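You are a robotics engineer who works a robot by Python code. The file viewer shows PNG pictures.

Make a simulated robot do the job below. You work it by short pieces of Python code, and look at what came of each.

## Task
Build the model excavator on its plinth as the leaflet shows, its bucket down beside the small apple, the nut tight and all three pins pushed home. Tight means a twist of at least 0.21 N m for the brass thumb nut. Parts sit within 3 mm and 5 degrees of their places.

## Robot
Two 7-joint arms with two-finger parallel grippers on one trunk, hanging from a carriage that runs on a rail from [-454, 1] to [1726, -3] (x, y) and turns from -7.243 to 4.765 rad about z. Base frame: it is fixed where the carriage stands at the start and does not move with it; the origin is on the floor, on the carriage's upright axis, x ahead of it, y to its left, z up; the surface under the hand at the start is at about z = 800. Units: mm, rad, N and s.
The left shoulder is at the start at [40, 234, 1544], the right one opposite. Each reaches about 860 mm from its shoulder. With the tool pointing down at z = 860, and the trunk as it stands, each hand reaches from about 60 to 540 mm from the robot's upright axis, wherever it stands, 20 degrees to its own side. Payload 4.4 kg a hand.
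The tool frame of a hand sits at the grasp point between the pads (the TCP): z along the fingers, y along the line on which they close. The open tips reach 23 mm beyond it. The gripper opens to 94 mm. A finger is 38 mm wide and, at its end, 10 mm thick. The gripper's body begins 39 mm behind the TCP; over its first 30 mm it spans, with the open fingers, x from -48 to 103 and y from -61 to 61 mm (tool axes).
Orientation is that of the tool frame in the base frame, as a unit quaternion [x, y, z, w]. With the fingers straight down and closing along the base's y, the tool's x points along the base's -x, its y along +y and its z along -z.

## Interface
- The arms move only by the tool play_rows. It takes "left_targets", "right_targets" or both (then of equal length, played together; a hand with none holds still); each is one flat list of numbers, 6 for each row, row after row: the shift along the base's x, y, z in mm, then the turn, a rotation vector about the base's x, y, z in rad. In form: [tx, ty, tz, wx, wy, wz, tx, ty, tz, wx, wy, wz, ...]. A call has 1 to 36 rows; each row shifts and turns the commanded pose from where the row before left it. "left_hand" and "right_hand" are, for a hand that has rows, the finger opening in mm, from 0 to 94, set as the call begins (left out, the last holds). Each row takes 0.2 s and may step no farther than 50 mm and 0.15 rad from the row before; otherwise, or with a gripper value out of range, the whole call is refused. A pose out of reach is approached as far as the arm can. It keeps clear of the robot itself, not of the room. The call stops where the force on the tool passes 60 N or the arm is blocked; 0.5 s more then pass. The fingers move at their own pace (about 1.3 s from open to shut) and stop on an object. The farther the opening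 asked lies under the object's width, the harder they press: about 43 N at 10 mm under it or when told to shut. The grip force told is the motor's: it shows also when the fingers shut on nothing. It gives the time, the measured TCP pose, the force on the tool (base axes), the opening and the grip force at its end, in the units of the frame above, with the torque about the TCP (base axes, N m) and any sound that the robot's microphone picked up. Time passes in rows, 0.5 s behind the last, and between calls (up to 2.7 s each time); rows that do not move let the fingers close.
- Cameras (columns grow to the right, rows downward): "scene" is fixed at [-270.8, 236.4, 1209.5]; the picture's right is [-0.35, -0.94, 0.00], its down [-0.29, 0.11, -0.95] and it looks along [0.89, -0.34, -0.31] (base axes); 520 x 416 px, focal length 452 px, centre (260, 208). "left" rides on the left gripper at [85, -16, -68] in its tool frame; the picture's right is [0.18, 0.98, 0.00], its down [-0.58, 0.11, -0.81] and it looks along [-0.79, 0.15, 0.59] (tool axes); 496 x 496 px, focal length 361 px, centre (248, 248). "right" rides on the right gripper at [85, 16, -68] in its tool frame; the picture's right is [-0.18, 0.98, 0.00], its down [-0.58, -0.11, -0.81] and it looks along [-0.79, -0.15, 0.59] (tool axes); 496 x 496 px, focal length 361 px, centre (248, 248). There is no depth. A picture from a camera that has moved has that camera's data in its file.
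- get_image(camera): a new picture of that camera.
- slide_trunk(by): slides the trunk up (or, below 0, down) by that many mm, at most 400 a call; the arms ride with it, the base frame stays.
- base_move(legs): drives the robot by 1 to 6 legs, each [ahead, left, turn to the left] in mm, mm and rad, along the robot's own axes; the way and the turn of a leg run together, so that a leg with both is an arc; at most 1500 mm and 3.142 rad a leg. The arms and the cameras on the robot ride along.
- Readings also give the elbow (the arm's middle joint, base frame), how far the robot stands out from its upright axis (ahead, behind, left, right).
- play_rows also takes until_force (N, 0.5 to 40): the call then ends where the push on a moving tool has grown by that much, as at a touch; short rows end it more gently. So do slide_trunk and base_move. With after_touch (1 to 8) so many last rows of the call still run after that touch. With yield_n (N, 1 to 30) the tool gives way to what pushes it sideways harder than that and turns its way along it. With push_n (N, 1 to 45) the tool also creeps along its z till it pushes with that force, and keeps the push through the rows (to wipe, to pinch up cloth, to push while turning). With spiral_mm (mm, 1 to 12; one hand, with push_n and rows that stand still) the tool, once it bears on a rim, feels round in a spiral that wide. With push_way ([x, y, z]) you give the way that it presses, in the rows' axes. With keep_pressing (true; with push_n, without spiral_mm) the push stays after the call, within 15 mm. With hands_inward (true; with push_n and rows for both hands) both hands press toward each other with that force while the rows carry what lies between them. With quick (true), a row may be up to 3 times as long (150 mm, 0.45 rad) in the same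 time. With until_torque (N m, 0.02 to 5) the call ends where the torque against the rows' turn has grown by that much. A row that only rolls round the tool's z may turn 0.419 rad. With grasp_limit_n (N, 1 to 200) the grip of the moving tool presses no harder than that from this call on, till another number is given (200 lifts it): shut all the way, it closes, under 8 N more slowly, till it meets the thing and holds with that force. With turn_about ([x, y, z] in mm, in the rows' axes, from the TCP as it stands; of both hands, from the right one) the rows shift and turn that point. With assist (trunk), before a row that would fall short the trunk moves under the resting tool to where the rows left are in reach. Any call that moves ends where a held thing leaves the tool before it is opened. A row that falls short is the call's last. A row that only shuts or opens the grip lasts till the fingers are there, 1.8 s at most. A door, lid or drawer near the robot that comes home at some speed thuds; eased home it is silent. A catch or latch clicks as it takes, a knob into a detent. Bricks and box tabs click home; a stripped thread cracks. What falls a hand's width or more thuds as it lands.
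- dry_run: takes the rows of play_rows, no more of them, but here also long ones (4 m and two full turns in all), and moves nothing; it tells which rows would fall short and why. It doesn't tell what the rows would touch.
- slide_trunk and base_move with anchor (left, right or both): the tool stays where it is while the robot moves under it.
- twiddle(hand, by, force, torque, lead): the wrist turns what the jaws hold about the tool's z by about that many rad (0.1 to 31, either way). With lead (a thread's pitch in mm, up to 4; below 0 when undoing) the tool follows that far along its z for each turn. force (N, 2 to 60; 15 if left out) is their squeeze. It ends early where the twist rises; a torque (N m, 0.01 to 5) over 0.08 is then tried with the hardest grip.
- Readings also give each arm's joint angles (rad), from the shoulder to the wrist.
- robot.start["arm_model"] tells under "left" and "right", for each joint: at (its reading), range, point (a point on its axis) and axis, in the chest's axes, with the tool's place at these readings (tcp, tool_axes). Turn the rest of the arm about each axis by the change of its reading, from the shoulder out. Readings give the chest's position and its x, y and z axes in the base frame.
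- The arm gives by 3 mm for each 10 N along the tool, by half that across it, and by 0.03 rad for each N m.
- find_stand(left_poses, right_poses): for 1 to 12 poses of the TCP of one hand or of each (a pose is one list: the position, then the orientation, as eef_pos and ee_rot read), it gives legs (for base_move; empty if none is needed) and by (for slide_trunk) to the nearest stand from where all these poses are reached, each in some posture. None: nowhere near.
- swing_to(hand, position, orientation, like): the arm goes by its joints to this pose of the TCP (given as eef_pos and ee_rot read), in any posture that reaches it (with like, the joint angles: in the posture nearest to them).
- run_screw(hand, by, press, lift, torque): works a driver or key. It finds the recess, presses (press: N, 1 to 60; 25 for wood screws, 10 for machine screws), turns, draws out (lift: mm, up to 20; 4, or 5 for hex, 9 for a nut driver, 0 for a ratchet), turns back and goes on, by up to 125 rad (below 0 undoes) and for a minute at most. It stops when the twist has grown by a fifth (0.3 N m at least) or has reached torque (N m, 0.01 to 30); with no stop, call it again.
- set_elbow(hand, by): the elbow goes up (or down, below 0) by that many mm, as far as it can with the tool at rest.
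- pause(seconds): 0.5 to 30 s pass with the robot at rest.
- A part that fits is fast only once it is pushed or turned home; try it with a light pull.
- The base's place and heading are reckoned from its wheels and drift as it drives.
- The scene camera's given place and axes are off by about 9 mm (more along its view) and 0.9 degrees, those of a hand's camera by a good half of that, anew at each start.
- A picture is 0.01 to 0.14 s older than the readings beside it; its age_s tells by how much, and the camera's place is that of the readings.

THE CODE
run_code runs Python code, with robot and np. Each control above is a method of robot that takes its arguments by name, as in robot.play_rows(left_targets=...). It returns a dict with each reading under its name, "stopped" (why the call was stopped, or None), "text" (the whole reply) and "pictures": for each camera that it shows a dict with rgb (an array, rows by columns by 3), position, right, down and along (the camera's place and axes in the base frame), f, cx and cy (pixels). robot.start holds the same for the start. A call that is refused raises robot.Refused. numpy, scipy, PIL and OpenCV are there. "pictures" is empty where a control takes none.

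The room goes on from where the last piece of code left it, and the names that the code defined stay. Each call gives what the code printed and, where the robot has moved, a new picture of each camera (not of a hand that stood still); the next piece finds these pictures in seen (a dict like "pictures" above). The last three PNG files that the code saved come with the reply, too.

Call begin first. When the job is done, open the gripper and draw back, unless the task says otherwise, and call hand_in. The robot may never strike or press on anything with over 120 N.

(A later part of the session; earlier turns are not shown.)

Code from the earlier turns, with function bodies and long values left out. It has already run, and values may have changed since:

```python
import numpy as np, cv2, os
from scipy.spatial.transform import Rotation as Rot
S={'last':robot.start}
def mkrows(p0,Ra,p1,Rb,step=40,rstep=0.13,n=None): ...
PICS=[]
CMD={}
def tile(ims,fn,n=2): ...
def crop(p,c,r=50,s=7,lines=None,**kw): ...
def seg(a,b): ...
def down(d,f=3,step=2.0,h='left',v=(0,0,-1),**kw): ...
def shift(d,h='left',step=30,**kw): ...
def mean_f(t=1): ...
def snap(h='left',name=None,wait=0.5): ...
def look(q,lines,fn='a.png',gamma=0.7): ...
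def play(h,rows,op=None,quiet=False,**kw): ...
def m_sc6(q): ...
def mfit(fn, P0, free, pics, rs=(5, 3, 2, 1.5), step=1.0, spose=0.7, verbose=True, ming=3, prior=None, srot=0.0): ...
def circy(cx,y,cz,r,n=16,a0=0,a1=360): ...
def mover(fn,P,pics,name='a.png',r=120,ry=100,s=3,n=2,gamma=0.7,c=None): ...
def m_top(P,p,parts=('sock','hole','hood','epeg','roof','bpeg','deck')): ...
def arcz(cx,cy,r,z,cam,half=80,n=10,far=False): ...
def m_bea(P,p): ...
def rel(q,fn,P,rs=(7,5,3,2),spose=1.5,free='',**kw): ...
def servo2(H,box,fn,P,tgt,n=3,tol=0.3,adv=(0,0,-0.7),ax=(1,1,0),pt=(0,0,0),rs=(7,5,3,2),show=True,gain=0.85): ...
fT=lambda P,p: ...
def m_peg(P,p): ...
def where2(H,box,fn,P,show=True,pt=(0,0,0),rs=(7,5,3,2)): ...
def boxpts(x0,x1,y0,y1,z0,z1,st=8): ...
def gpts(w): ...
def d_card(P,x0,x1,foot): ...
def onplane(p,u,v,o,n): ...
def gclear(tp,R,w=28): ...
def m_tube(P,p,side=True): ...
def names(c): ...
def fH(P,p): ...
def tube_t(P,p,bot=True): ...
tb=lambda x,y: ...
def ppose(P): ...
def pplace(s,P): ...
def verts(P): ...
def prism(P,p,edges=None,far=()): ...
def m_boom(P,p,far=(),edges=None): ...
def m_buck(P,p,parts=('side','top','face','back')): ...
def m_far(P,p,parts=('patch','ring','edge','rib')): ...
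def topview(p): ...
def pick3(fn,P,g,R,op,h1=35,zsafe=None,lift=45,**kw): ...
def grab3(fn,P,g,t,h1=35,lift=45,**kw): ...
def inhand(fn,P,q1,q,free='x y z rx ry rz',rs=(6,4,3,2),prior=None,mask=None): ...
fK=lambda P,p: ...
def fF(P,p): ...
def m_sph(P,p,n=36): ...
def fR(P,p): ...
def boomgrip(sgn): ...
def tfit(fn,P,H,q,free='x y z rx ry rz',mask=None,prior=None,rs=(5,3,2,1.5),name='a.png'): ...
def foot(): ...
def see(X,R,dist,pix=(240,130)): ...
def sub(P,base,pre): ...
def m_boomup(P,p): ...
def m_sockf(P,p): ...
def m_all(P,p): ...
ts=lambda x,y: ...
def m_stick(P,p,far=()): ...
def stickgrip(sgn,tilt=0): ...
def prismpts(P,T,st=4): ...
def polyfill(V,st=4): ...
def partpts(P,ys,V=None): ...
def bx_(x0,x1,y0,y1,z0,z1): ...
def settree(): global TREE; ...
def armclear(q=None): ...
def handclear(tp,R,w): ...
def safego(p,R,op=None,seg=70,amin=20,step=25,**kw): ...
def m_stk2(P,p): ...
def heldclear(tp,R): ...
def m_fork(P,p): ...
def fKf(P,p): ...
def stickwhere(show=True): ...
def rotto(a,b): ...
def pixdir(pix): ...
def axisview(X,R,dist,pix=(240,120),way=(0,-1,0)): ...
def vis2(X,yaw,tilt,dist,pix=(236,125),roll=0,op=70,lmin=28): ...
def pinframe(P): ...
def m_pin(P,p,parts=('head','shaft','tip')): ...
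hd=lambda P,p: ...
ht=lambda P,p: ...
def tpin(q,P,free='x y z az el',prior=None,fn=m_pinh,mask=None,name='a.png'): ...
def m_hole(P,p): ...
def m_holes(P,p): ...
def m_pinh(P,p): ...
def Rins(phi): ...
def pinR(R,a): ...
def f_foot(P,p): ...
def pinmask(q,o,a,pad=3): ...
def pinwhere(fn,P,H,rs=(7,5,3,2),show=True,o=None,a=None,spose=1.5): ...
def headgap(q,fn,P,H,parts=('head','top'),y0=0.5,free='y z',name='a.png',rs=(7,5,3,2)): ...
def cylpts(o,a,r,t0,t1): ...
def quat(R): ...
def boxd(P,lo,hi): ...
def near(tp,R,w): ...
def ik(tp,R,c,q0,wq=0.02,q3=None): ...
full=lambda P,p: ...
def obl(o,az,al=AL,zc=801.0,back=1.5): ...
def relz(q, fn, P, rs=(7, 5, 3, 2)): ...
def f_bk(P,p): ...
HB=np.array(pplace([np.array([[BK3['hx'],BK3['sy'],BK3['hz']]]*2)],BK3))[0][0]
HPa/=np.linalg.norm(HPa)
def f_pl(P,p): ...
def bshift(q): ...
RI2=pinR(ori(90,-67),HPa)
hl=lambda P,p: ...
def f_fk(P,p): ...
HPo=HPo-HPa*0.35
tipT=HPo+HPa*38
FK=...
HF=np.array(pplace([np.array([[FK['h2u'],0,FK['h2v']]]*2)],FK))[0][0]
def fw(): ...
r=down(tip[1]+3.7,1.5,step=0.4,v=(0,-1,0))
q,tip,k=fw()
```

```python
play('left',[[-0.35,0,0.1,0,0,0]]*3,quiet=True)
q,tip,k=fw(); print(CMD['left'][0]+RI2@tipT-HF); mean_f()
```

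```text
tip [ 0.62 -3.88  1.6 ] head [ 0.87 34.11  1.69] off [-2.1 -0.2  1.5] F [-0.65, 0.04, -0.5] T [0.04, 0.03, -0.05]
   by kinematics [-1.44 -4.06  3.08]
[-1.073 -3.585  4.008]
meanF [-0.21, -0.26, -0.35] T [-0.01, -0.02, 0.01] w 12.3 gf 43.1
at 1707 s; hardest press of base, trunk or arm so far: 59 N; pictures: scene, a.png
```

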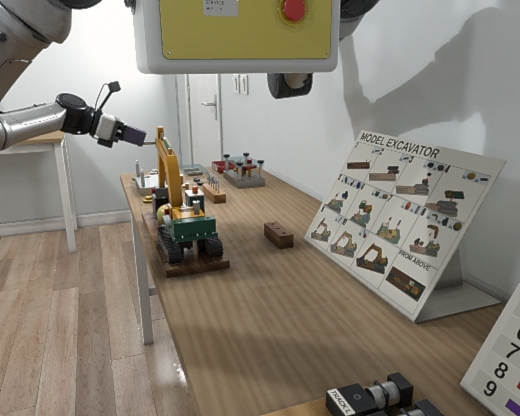

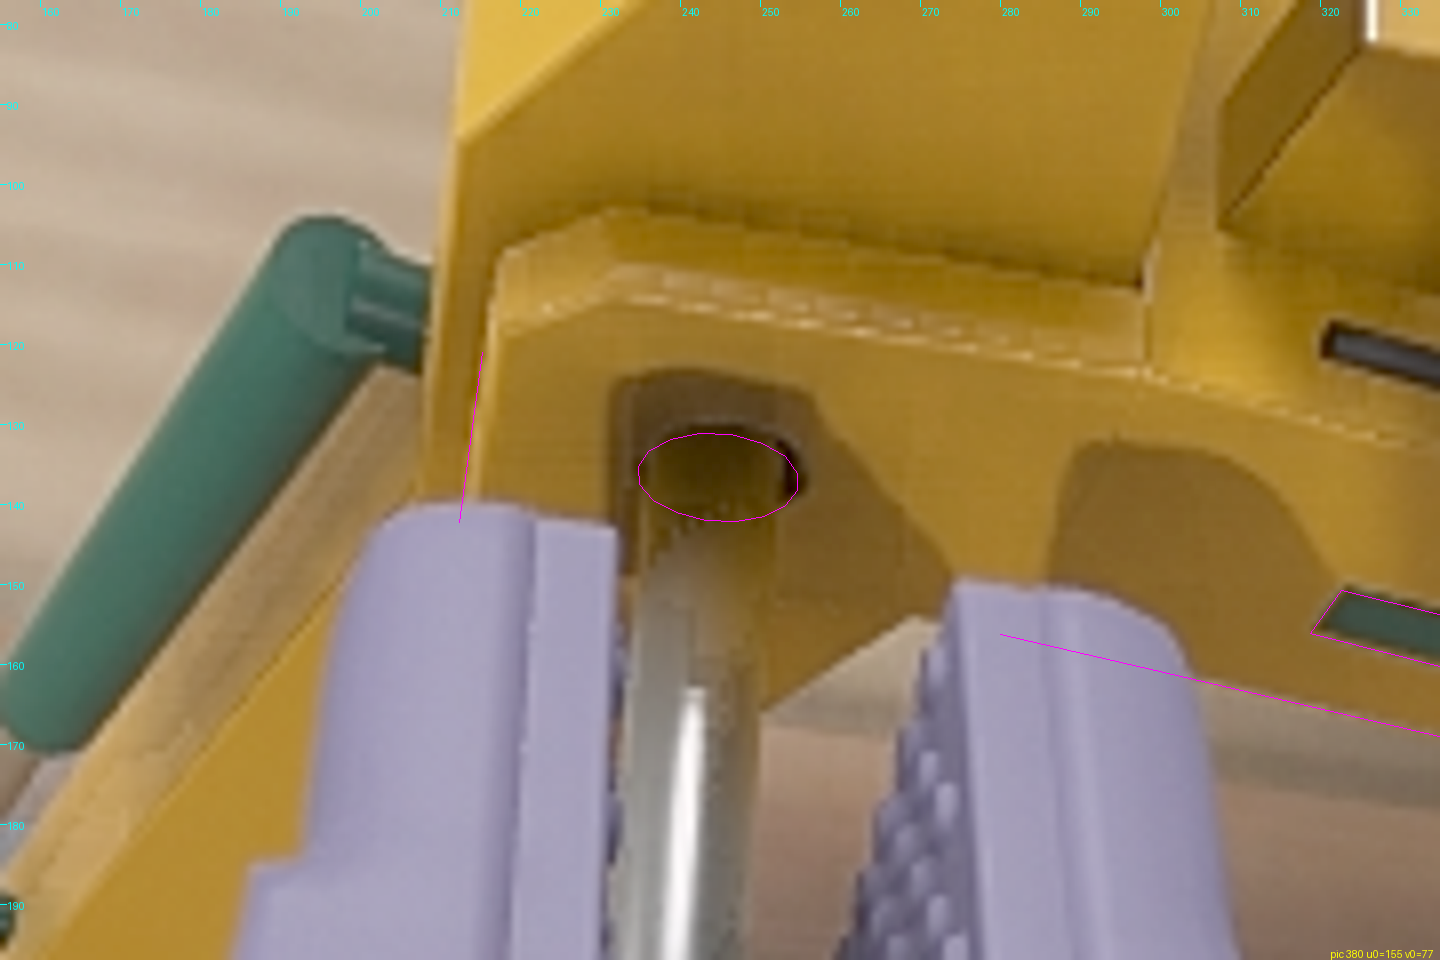

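```python
r=down(7,1.5,step=0.4,v=(0,-1,0)); print(r['stopped'])
q,tip,k=fw(); print(CMD['left'][0]+RI2@tipT-HF); mean_f()
```

```text
left p [ 920.7  122.2 1050.4] yaw 89.4 z [-0.011 -0.922 -0.387] F [0.9, 0.1, -0.4] T [0.0, 0.03, 0.0] w 12.3 gf 43.2 | stop: None 
None
tip [-3.39 -9.89  3.51] head [-3.11 28.11  3.56] off [ 1.8 -0.7  0.7] F [-0.1, 0.35, -0.59] T [-0.04, -0.01, 0.0]
   by kinematics [ -1.6  -10.59   4.2 ]
[ -1.073 -10.585   4.008]
meanF [-0.26, 0.04, -0.18] T [0.01, -0.01, 0.02] w 12.3 gf 43.4
at 1713 s; hardest press of base, trunk or arm so far: 59 N; pictures: scene, left, a.png
```

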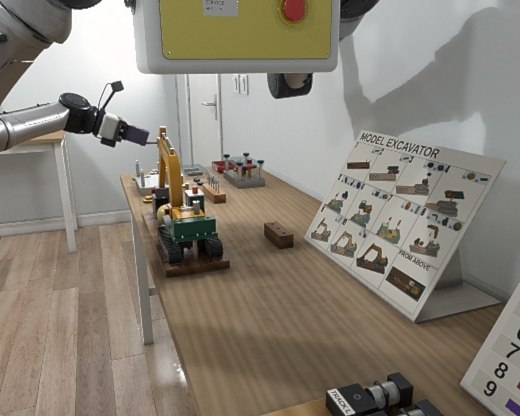

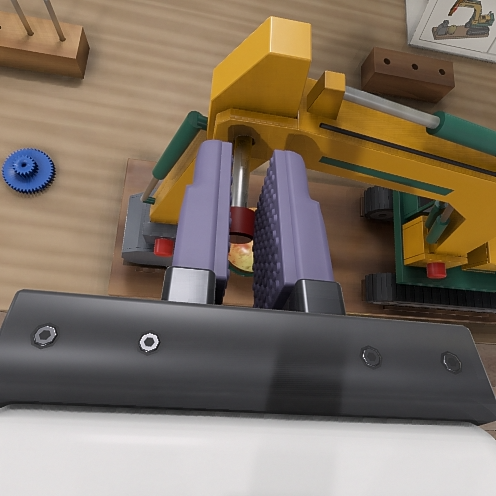

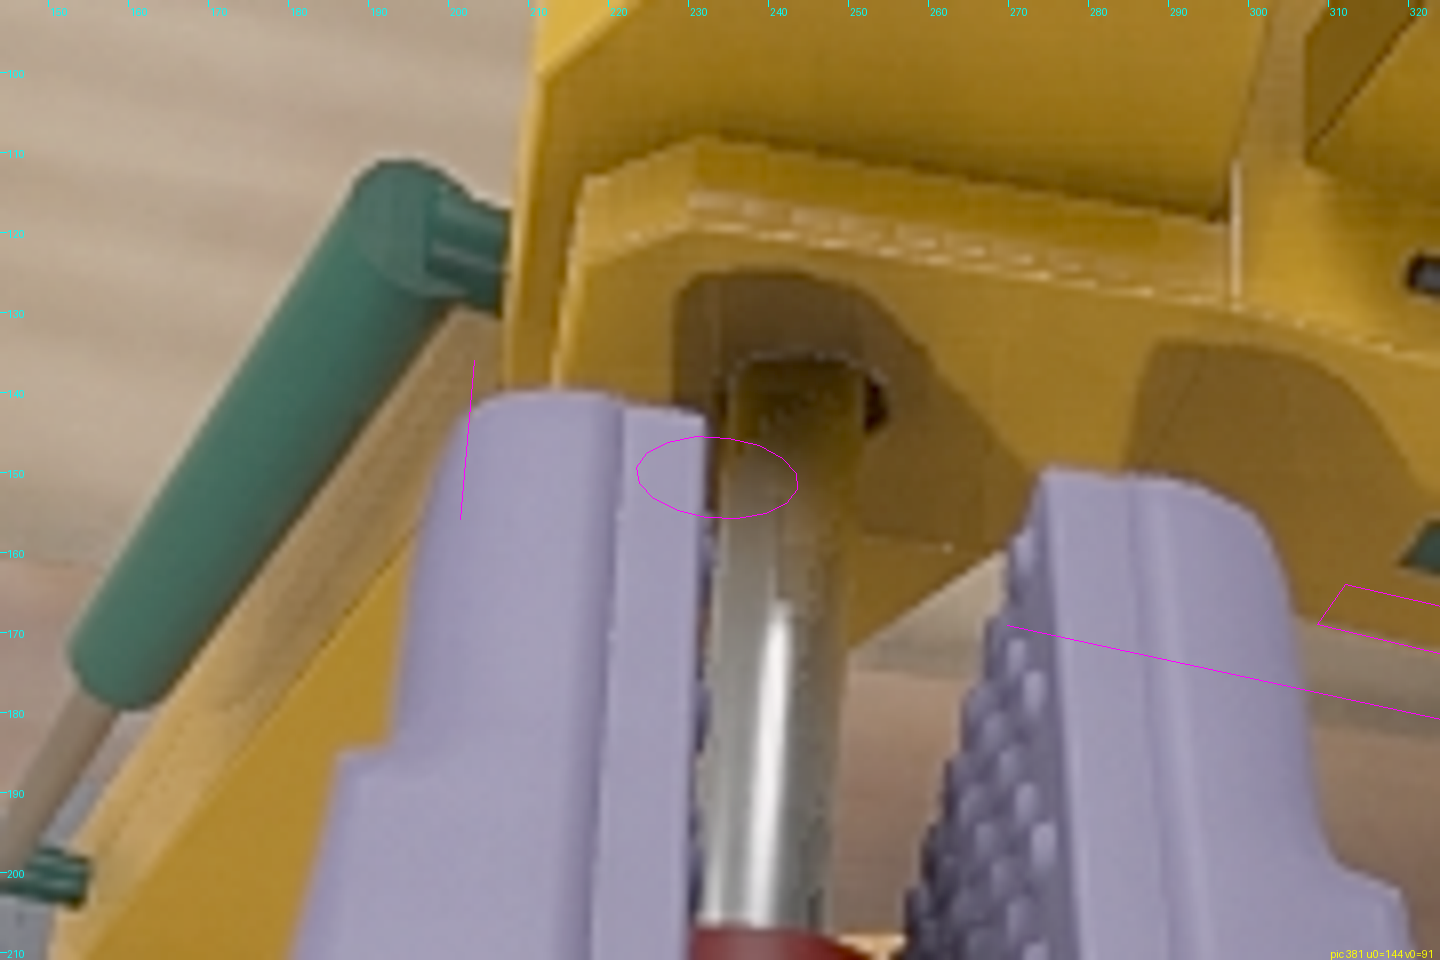

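```python
FKn=dict(FK,y=75.6,x=FK['x']-1.5,z=FK['z']+2.5)
def f_fk2(P,p):
    V=verts(P); s=[]
    def e(i,y): a,b=V[i],V[(i+1)%len(V)]; return seg((a[0],y,a[1]),(b[0],y,b[1]))
    for i in (4,7,8,9): s+=e(i,0)
    S4=[(P['s%su'%k],0,P['s%sv'%k]) for k in 'abcd']
    for i in range(4): s+=seg(S4[i],S4[(i+1)%4])
    s+=circy(P['h2u'],0,P['h2v'],P['hr'])*2
    return pplace(s,P)
def holeof(P): return np.array(pplace([np.array([[P['h2u'],0,P['h2v']]]*2)],P))[0][0]
def forkfit(q,P,show=True,rs=(7,5,3,2)):
    Q=mfit(f_fk2,P,'x y z rz',[q],spose=0,rs=rs,step=0.7,verbose=False,prior=dict(rz=(0,1.5)))
    h=holeof(Q); tip=q['TP']+q['TR']@tipT
    print('fork hole vs start',(h-HF).round(2),'rz %.2f'%Q['rz'],'tip vs hole',(tip-h).round(2),'tip vs start',(tip-HF).round(2),'F',S['last']['left_mean force'])
    if show: look(q,f_fk2(Q,q))
    return Q,tip-h
for pid in(378,380):
    p=[p for p in PICS if p['id']==pid][0]; forkfit(p,FK,False)
FKn,_=forkfit(q,FKn)
p0=[p for p in PICS if p['id']==378][0]
tile([crop(p0,HB,50,7,gamma=0.7),crop(q,HB,50,7,gamma=0.7)],'b.png',2)
```

```text
fork hole vs start [-0.63 -0.2  -0.07] rz -0.01 tip vs hole [-0.37 -3.78  0.14] tip vs start [-1.01 -3.98  0.07] F [-0.26, 0.04, -0.18]
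fork hole vs start [-2.26 -1.06  0.99] rz -0.47 tip vs hole [ 0.81 -3.    2.09] tip vs start [-1.44 -4.06  3.08] F [-0.26, 0.04, -0.18]
fork hole vs start [-2.09 -4.67  3.08] rz -1.32 tip vs hole [ 0.49 -5.92  1.12] tip vs start [ -1.6  -10.59   4.2 ] F [-0.26, 0.04, -0.18]
at 1713 s; hardest press of base, trunk or arm so far: 59 N; pictures: a.png, b.png
```

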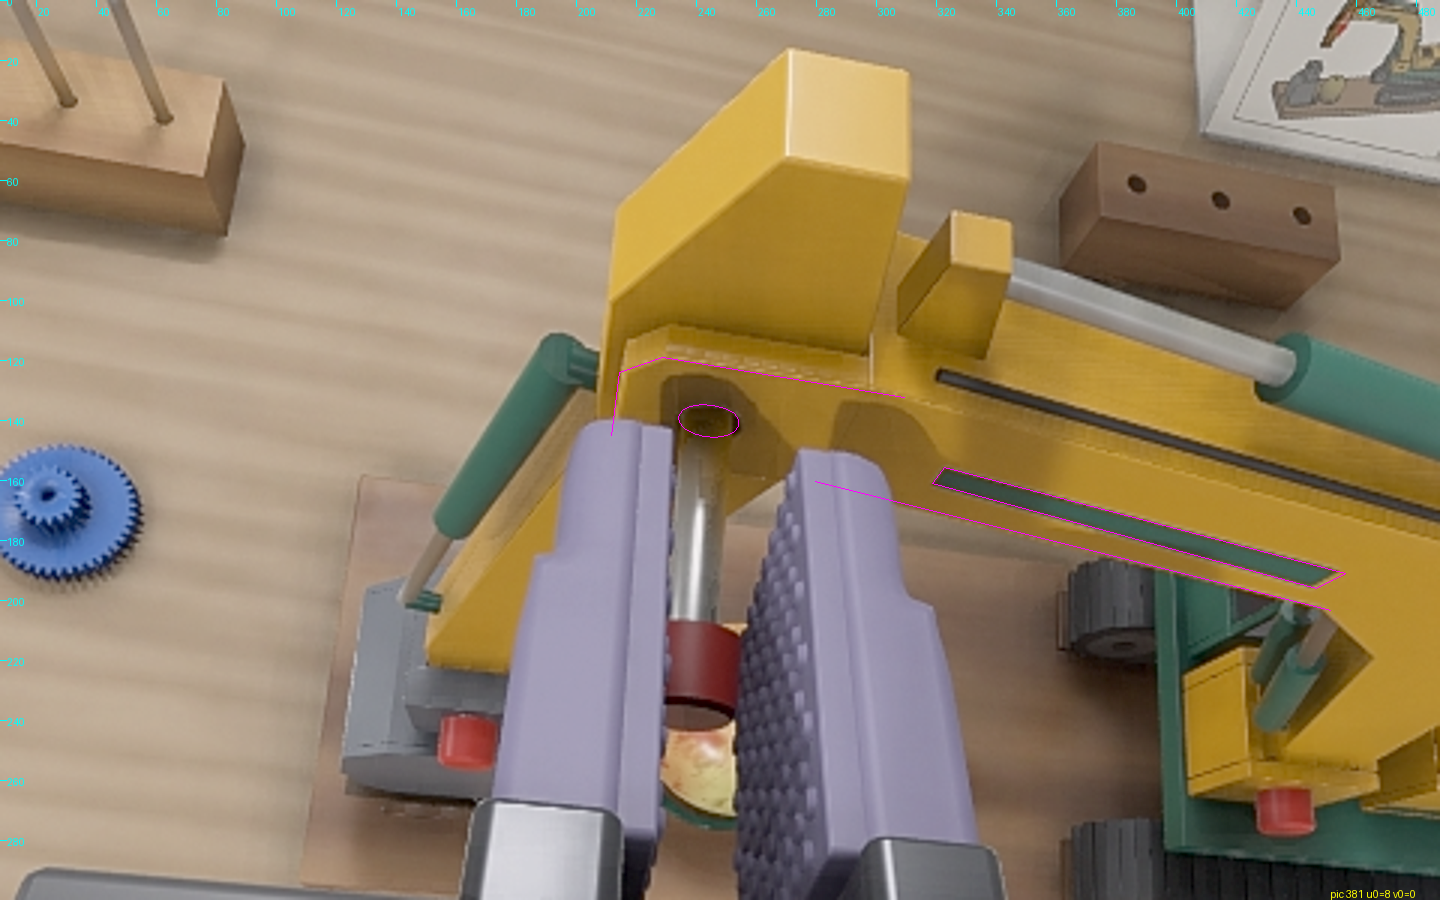

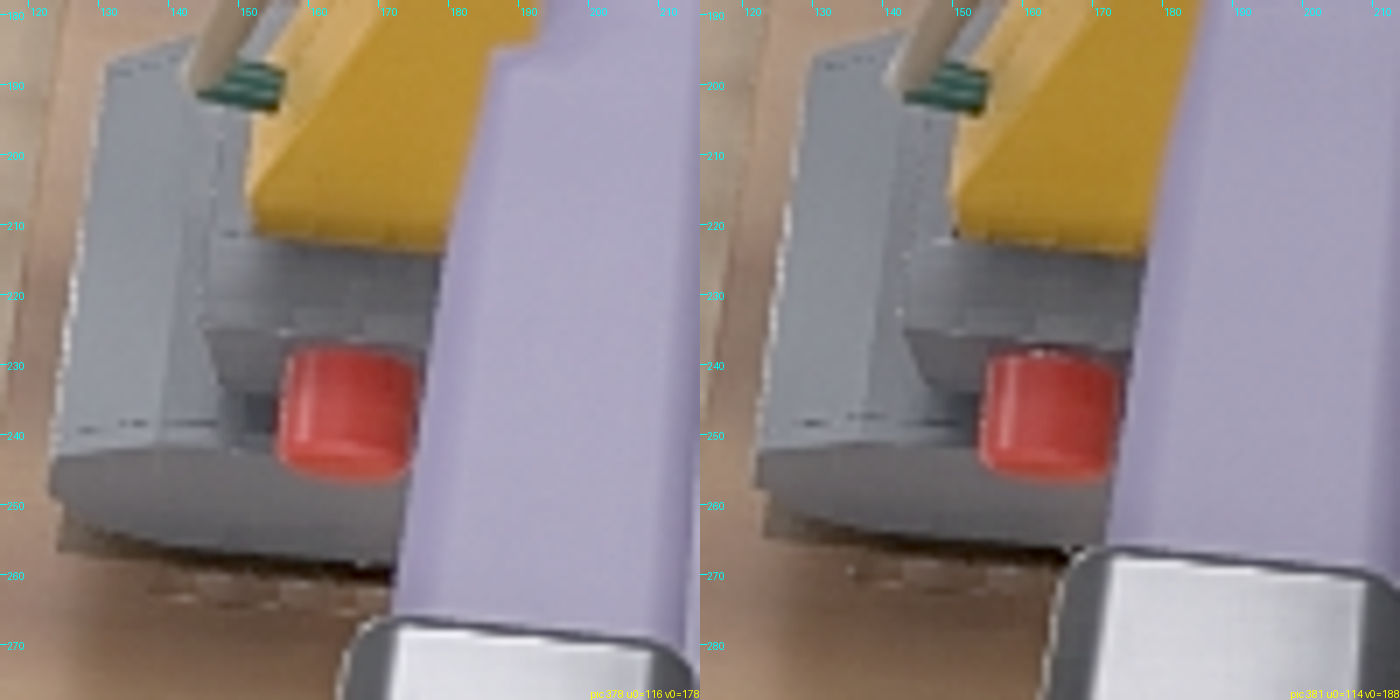

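```python
play('left',[[0.2,0,-0.35,0,0,0]]*4,quiet=True)
q=snap(); pinmask(q,HPo,HPa,2); FKn,d_=forkfit(q,dict(FKn,z=FKn['z']-1.2,x=FKn['x']+0.7))
r=down(5,1.5,step=0.4,v=(0,-1,0)); print(r['stopped'])
q=snap(); pinmask(q,HPo,HPa,2); FKn,d_=forkfit(q,dict(FKn,y=FKn['y']-1),rs=(9,7,5,3,2)); mean_f()
```

```text
fork hole vs start [-1.25 -4.04  0.69] rz -1.03 tip vs hole [ 0.64 -6.83  1.01] tip vs start [ -0.61 -10.87   1.7 ] F [0.3, -0.02, -0.26]
left p [ 920.6  116.4 1048. ] yaw 89.3 z [-0.013 -0.921 -0.389] F [0.9, -0.2, -0.7] T [-0.02, -0.03, 0.03] w 12.3 gf 43.0 | stop: None 
None
fork hole vs start [ 0.41 -1.98  7.46] rz -0.77 tip vs hole [ -1.72 -14.22  -4.65] tip vs start [ -1.32 -16.2    2.81] F [-0.36, -0.1, 0.19]
meanF [-0.02, 0.14, 0.37] T [0.01, 0.01, 0.01] w 12.3 gf 42.9
at 1718 s; hardest press of base, trunk or arm so far: 59 N; pictures: scene, left, a.png
```

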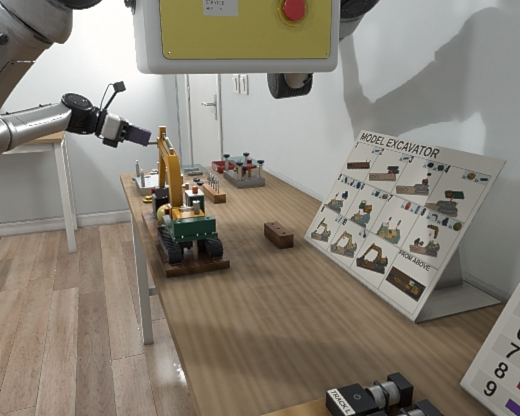

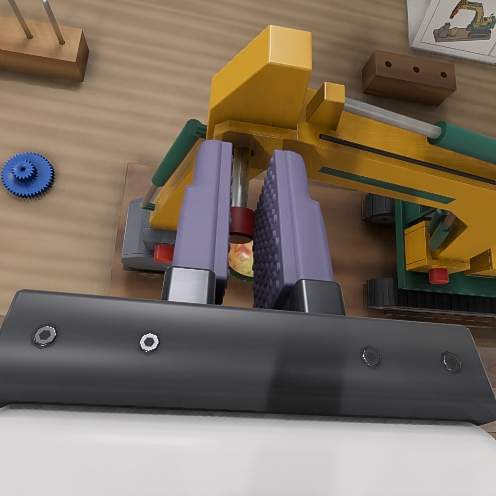

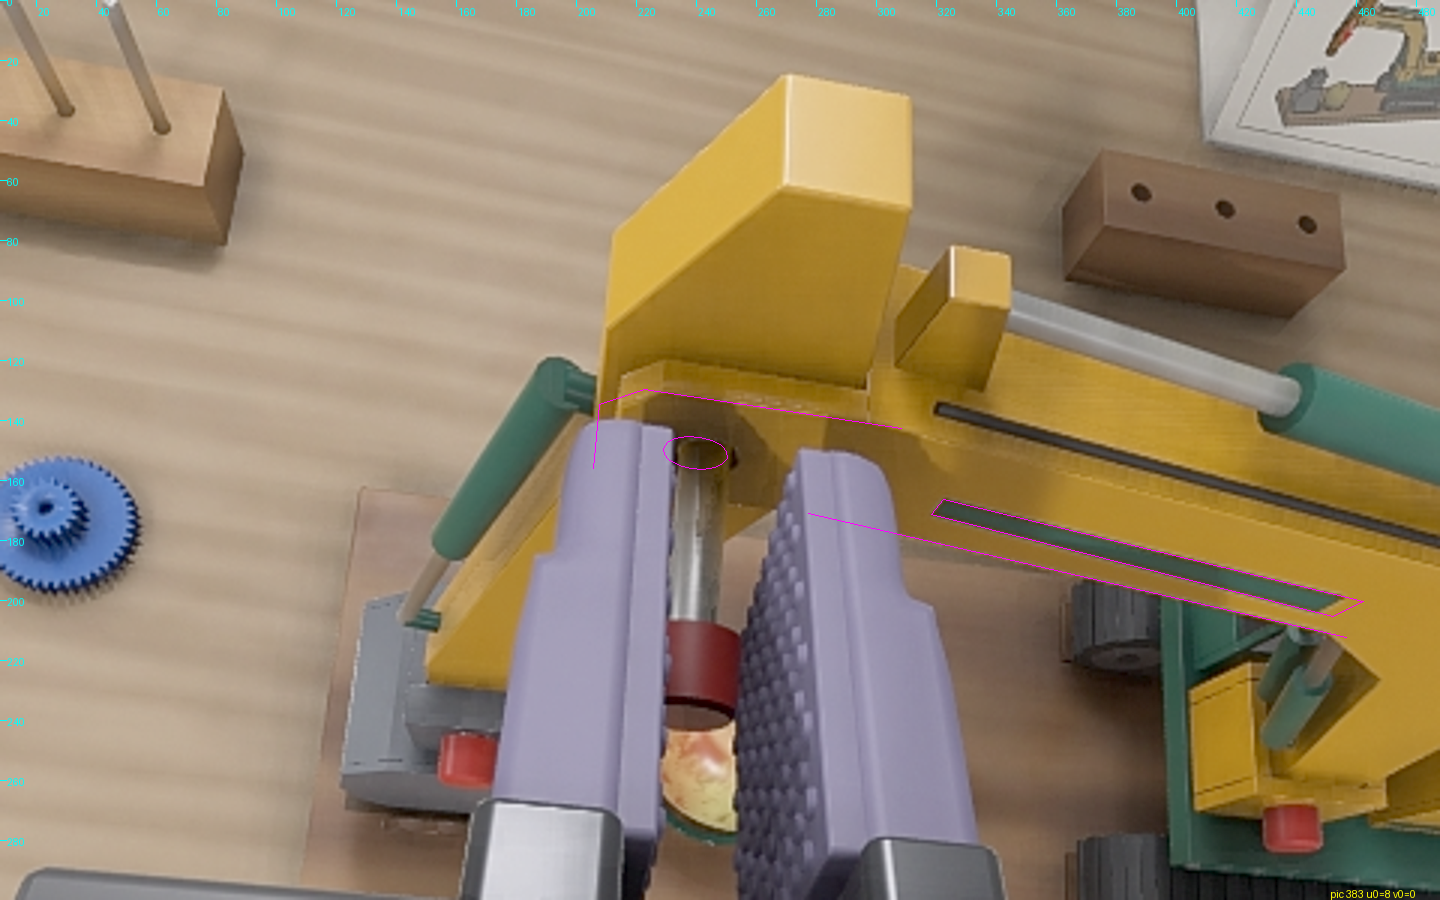

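```python
def forkfit(q,P,show=True,rs=(7,5,3,2),dz=1.0):
    # the hole's height follows the pin; x, y and yaw are fitted
    tip=q['TP']+q['TR']@tipT; P=dict(P); P['z']+=tip[2]-dz-holeof(P)[2]
    Q=mfit(f_fk2,P,'x y rz',[q],spose=0,rs=rs,step=0.7,verbose=False,prior=dict(rz=(-1,0.7)))
    h=holeof(Q)
    print('fork hole vs start',(h-HF).round(2),'rz %.2f'%Q['rz'],'tip vs hole',(tip-h).round(2),'tip vs start',(tip-HF).round(2),'F',S['last']['left_mean force'])
    if show: look(q,f_fk2(Q,q))
    return Q,tip-h
FKn=dict(FK,x=FK['x']-1.3,y=FK['y']-0.5,rz=-1.3)
FKn,d_=forkfit(q,FKn)
r=down(7,1.5,step=0.4,v=(0,-1,0)); print(r['stopped'])
q=snap(); pinmask(q,HPo,HPa,2); FKn,d_=forkfit(q,FKn); mean_f()
```

```text
fork hole vs start [-1.57 -5.26  1.81] rz -0.99 tip vs hole [  0.25 -10.94   1.  ] tip vs start [ -1.32 -16.2    2.81] F [-0.02, 0.14, 0.37]
left p [ 921.9  112.6 1048.1] yaw 89.3 z [-0.013 -0.921 -0.389] F [-1.2, 1.0, 0.9] T [-0.02, 0.02, -0.04] w 12.3 gf 43.0 | stop: stopped in row 14 (left hand): the force on the tool changed by as much as was asked; the commanded pose now lies on the row's line, as far along as the tool got 
   !! ["stopped in row 14 (left hand): the force on the tool changed by as much as was asked; the commanded pose now lies on the row's line, as far along as the tool got"]
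stopped in row 14 (left hand): the force on the tool changed by as much as was asked; the commanded pose now lies on the row's line, as far along as the tool got
fork hole vs start [-0.49 -5.63  1.67] rz -1.08 tip vs hole [  0.43 -15.02   1.  ] tip vs start [ -0.07 -20.66   2.67] F [-0.12, 0.06, 0.25]
meanF [-0.21, 0.09, 0.05] T [0.02, -0.01, -0.01] w 12.3 gf 43.0
at 1723 s; hardest press of base, trunk or arm so far: 59 N; pictures: scene, left, a.png
```

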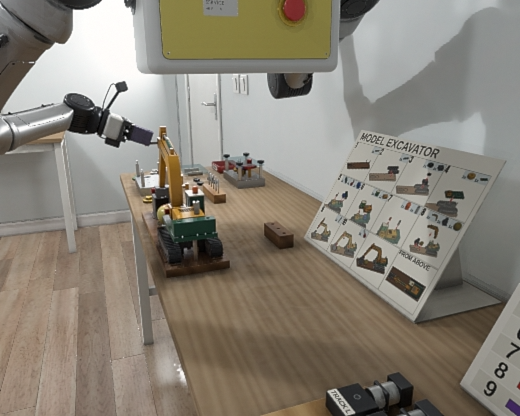

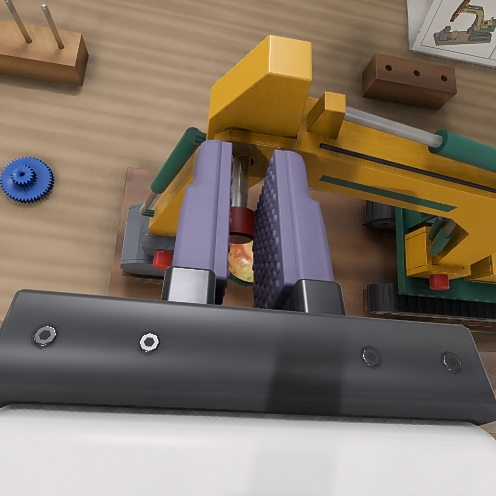

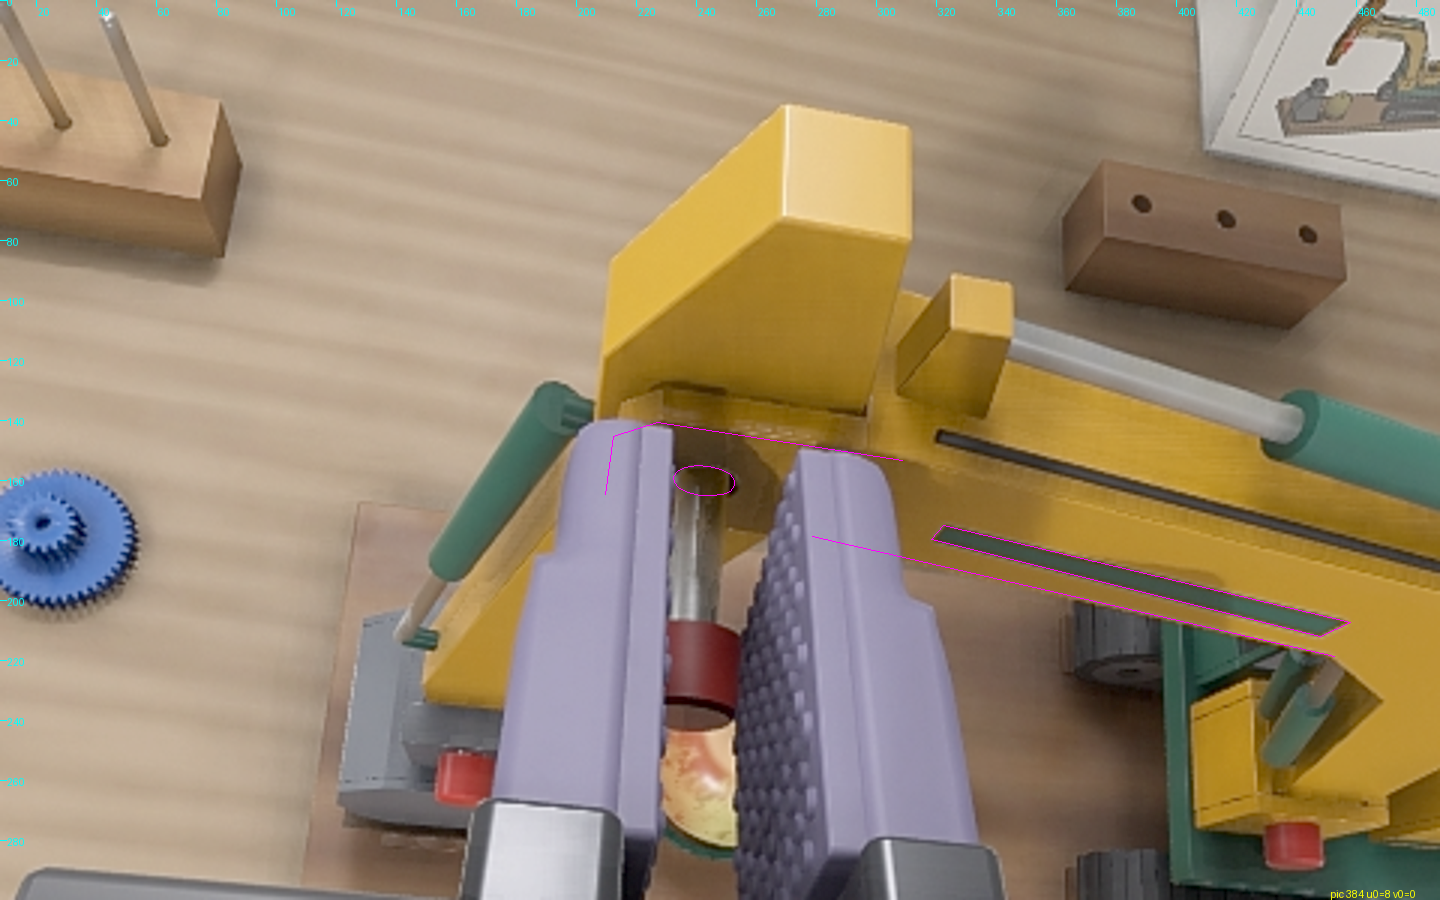

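```python
play('left',[[-0.6,0,0.35,0,0,0]],quiet=True)
r=down(6,1.8,step=0.5,v=(-0.02,-1,0)); print(r['stopped'])
q=snap(); pinmask(q,HPo,HPa,2); FKn,d_=forkfit(q,FKn); mean_f()
if not r['stopped'] and np.linalg.norm(S['last']['left_mean force'])<1.0:
    r=down(25+d_[1],1.8,step=0.5,v=(-0.02,-1,0)); print(r['stopped'])
    q=snap(); pinmask(q,HPo,HPa,2); FKn,d_=forkfit(q,FKn); mean_f()
```

```text
left p [ 920.5  106.4 1047.9] yaw 89.4 z [-0.013 -0.921 -0.388] F [-0.3, -0.2, 0.5] T [0.0, 0.0, 0.0] w 12.3 gf 43.4 | stop: None 
None
fork hole vs start [-0.91 -4.72  1.14] rz -0.83 tip vs hole [ -0.4  -22.28   1.  ] tip vs start [ -1.31 -27.     2.14] F [0.66, 0.08, 0.03]
meanF [0.42, -0.15, 0.15] T [0.01, 0.0, 0.0] w 12.3 gf 43.0
left p [ 919.8  103.7 1048.8] yaw 89.3 z [-0.015 -0.922 -0.386] F [0.7, 1.0, -0.2] T [-0.01, 0.02, -0.02] w 12.3 gf 42.9 | stop: stopped in row 6 (left hand): the force on the tool changed by as much as was asked; the commanded pose now lies on the row's line, as far along as the tool got 
   !! ["stopped in row 6 (left hand): the force on the tool changed by as much as was asked; the commanded pose now lies on the row's line, as far along as the tool got"]
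stopped in row 6 (left hand): the force on the tool changed by as much as was asked; the commanded pose now lies on the row's line, as far along as the tool got
fork hole vs start [-1.07 -5.45  1.59] rz -0.86 tip vs hole [ -0.72 -23.52   1.  ] tip vs start [ -1.79 -28.97   2.59] F [-0.07, 0.45, 0.47]
meanF [-0.2, 0.31, 0.19] T [0.02, -0.02, -0.02] w 12.3 gf 43.4
at 1731 s; hardest press of base, trunk or arm so far: 59 N; pictures: scene, left, a.png
```

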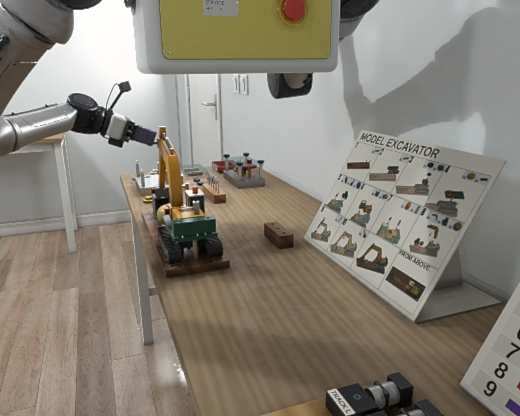

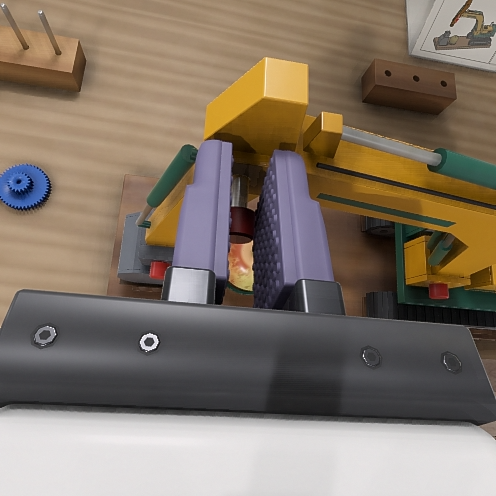

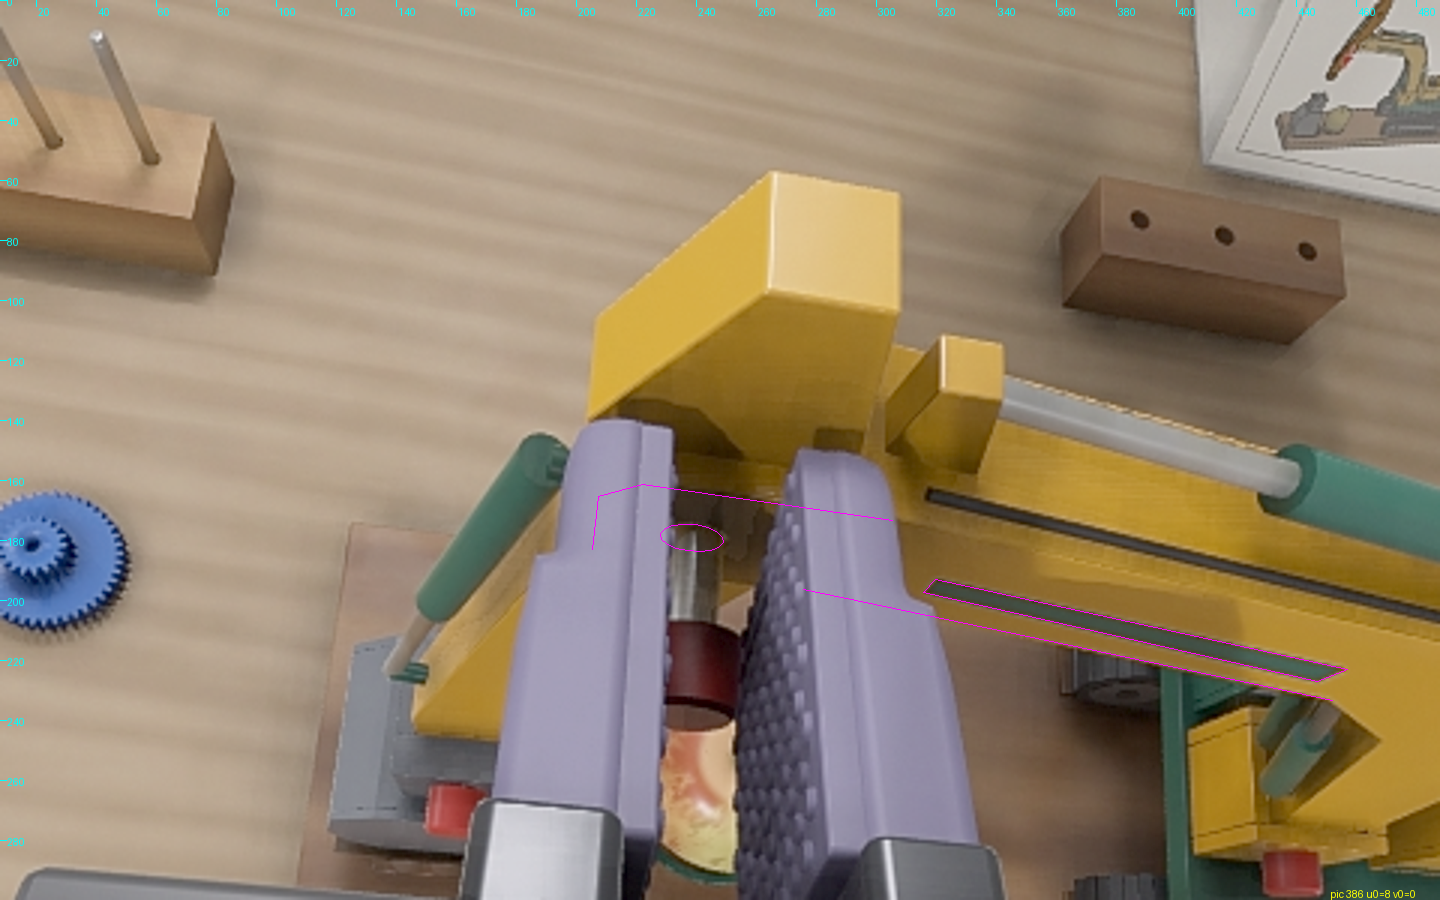

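```python
play('left',[[0.6,0,0.1,0,0,0]],quiet=True)
r=down(3,1.8,step=0.3,v=(0,-1,0)); print(r['stopped'])
q=snap(); pinmask(q,HPo,HPa,2); FKn,d_=forkfit(q,FKn); mean_f()
```

```text
left p [ 921.2  102.9 1047.9] yaw 89.4 z [-0.013 -0.921 -0.388] F [-0.7, 1.0, 0.1] T [0.03, -0.01, 0.0] w 12.3 gf 42.8 | stop: stopped in row 8 (left hand): the force on the tool changed by as much as was asked; the commanded pose now lies on the row's line, as far along as the tool got 
   !! ["stopped in row 8 (left hand): the force on the tool changed by as much as was asked; the commanded pose now lies on the row's line, as far along as the tool got"]
stopped in row 8 (left hand): the force on the tool changed by as much as was asked; the commanded pose now lies on the row's line, as far along as the tool got
fork hole vs start [-1.5  -6.98  1.46] rz -1.29 tip vs hole [  0.35 -23.56   1.  ] tip vs start [ -1.15 -30.53   2.46] F [-0.18, 0.17, -0.34]
meanF [-0.01, 0.28, -0.07] T [0.02, -0.01, 0.01] w 12.3 gf 43.1
at 1736 s; hardest press of base, trunk or arm so far: 59 N; pictures: scene, a.png
```

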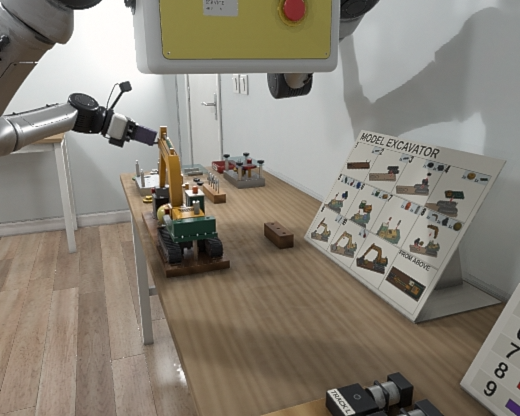

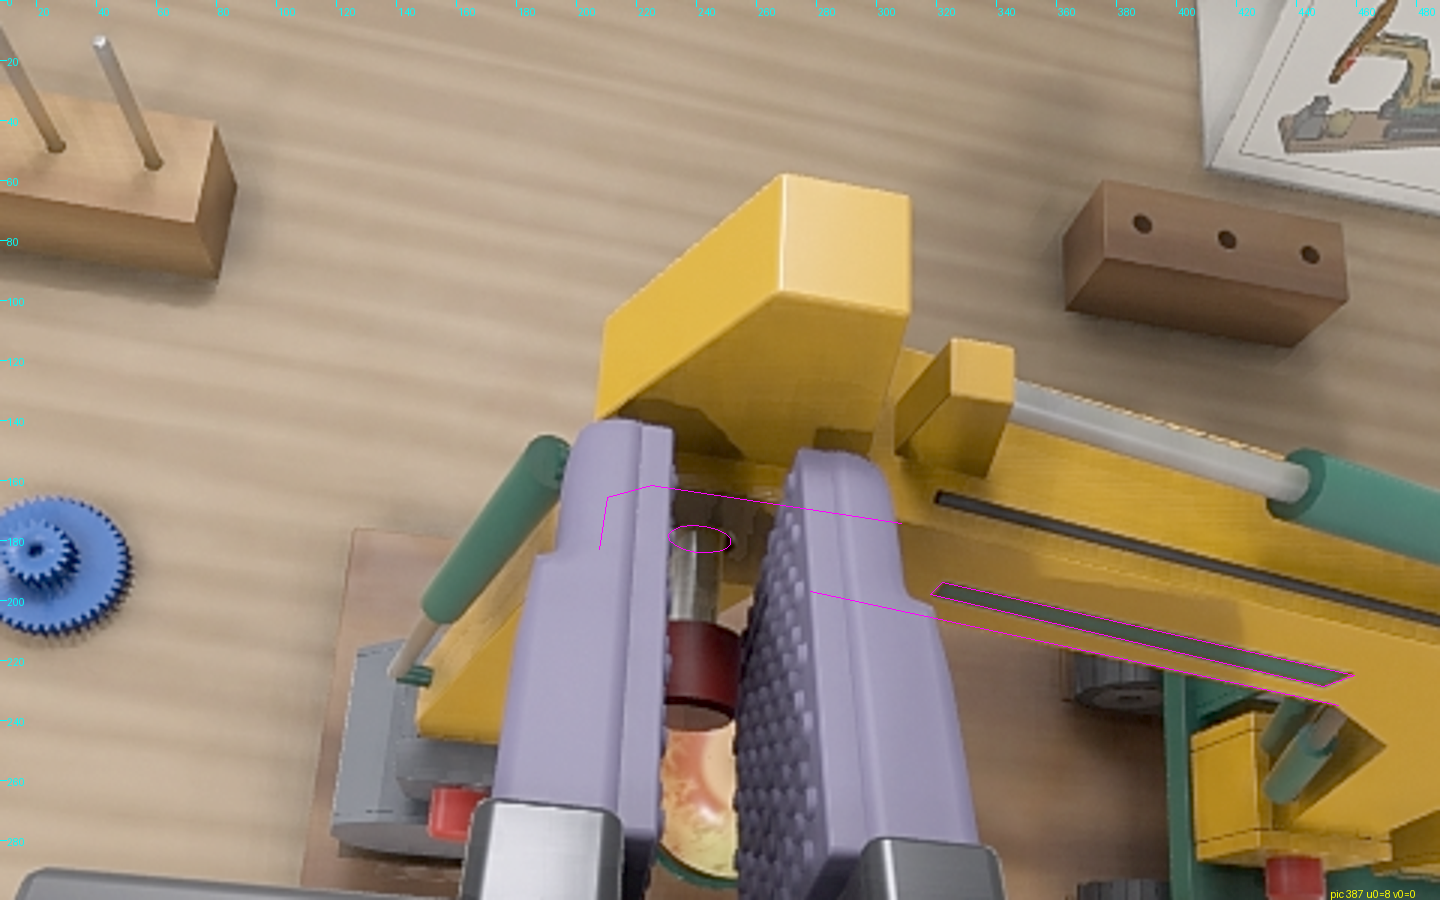

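```python
def turn_at(pt,rv,sh=(0,0,0),n=3,**kw):
    p0,Ra=CMD['left']; P=p0+Ra@pt; Rn=Rot.from_rotvec(rv).as_matrix()@Ra; pn=P+np.array(sh)-Rn@pt
    return play('left',mkrows(p0,Ra,pn,Rn,n=n),quiet=True,**kw)
turn_at(HPo+HPa*18,[0.033,0,0],(-0.35,2.5,0.4),n=5)
q=snap(); pinmask(q,HPo,HPa,2); FKn,d_=forkfit(q,dict(FKn,y=FKn['y']+1.5),rs=(9,7,5,3,2)); mean_f()
r=down(5,2.0,step=0.4,v=(-0.02,-1,-0.02)); print(r['stopped'])
q=snap(); pinmask(q,HPo,HPa,2); FKn,d_=forkfit(q,dict(FKn,y=FKn['y']-1.0),rs=(9,7,5,3,2)); mean_f()
```

```text
fork hole vs start [-1.32 -3.92  3.07] rz -0.81 tip vs hole [  0.65 -23.55   1.  ] tip vs start [ -0.68 -27.47   4.07] F [-1.67, -0.05, -1.71]
meanF [-1.5, -0.27, -1.32] T [0.03, -0.01, -0.02] w 12.3 gf 43.0
left p [ 921.2  100.5 1049.6] yaw 89.7 z [-0.004 -0.909 -0.417] F [-0.3, 0.1, -0.8] T [0.03, 0.01, -0.04] w 12.3 gf 42.8 | stop: None 
None
fork hole vs start [-1.39 -6.66  1.53] rz -1.30 tip vs hole [  0.3  -25.13   1.  ] tip vs start [ -1.09 -31.79   2.53] F [-1.3, 0.61, -0.98]
meanF [-1.08, 0.73, -1.08] T [0.04, 0.01, -0.03] w 12.3 gf 43.0
at 1743 s; hardest press of base, trunk or arm so far: 59 N; pictures: scene, a.png
```

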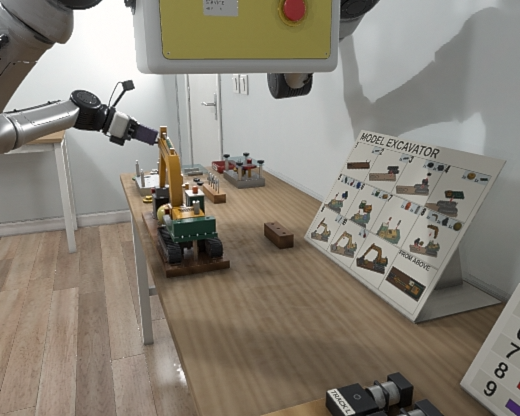

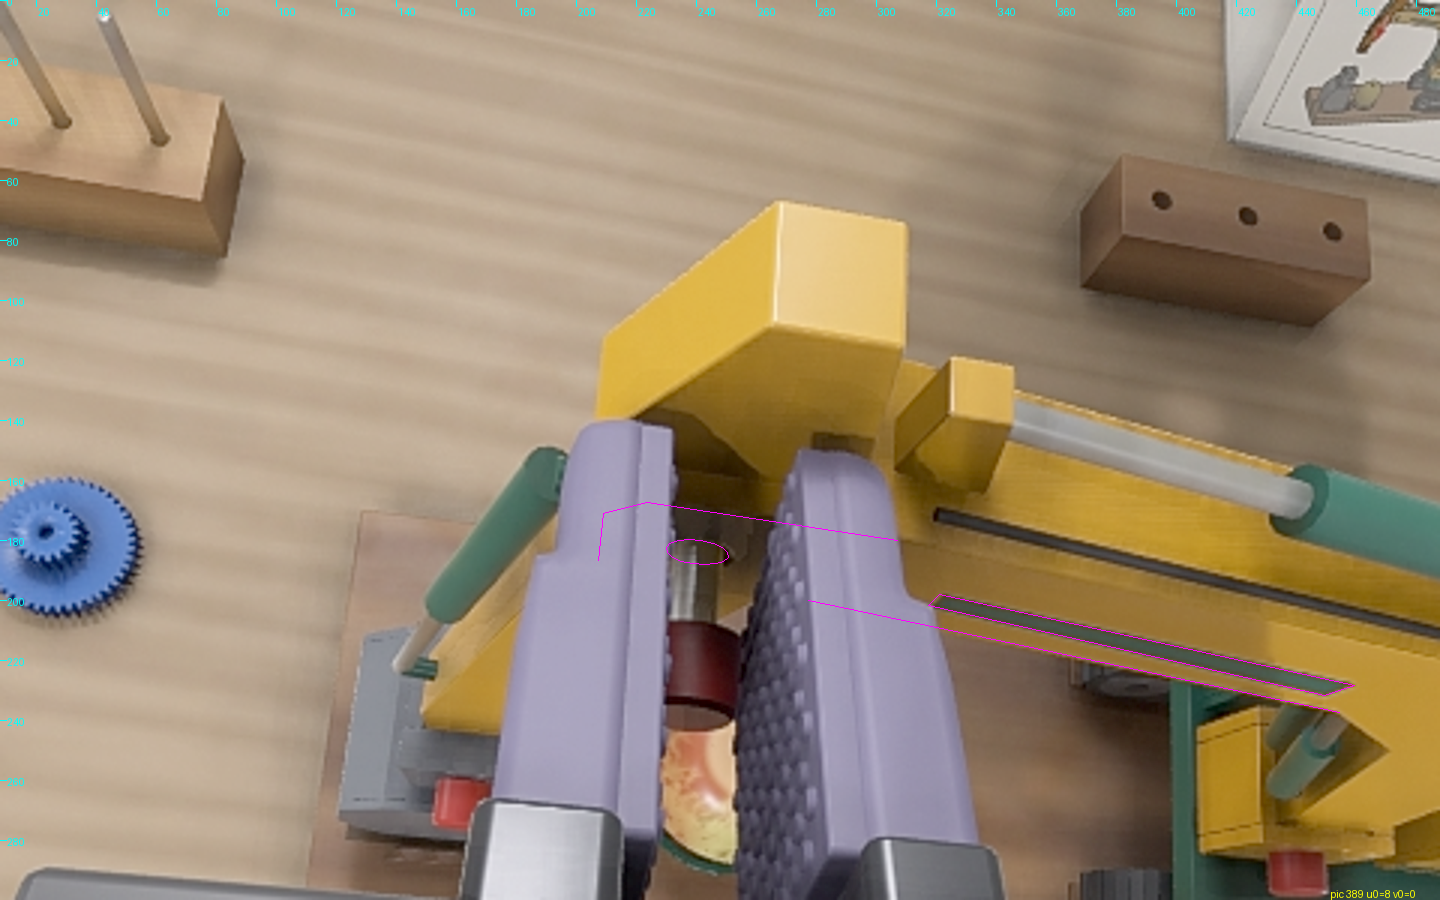

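```python
play('left',[[-0.3,0,-0.3,0,0,0]],quiet=True)
r=down(1.2,2.0,step=0.3,v=(-0.02,-1,-0.02)); print(r['stopped'])
q=snap(); pinmask(q,HPo,HPa,2); FKn,d_=forkfit(q,FKn); 
play('left',[[0,1.0,-0.15,0,0,0]]*3,quiet=True)
q=snap(); pinmask(q,HPo,HPa,2); FKn,d_=forkfit(q,dict(FKn,y=FKn['y']+2.5),rs=(9,7,5,3,2)); mean_f()
```

```text
left p [ 920.4   97.5 1050.3] yaw 89.8 z [-0.001 -0.908 -0.418] F [0.8, -0.3, 0.3] T [0.01, 0.02, 0.0] w 12.3 gf 43.2 | stop: None 
None
fork hole vs start [-0.72 -5.98  1.19] rz -0.93 tip vs hole [  0.47 -28.71   1.  ] tip vs start [ -0.26 -34.69   2.19] F [0.36, 0.23, 0.06]
fork hole vs start [-1.38 -3.09  1.27] rz -0.61 tip vs hole [  0.6  -28.69   1.  ] tip vs start [ -0.78 -31.78   2.27] F [-0.61, -0.1, -0.86]
meanF [-0.57, -0.05, -0.56] T [0.03, 0.01, -0.04] w 12.3 gf 43.1
at 1747 s; hardest press of base, trunk or arm so far: 59 N; pictures: scene, a.png
```

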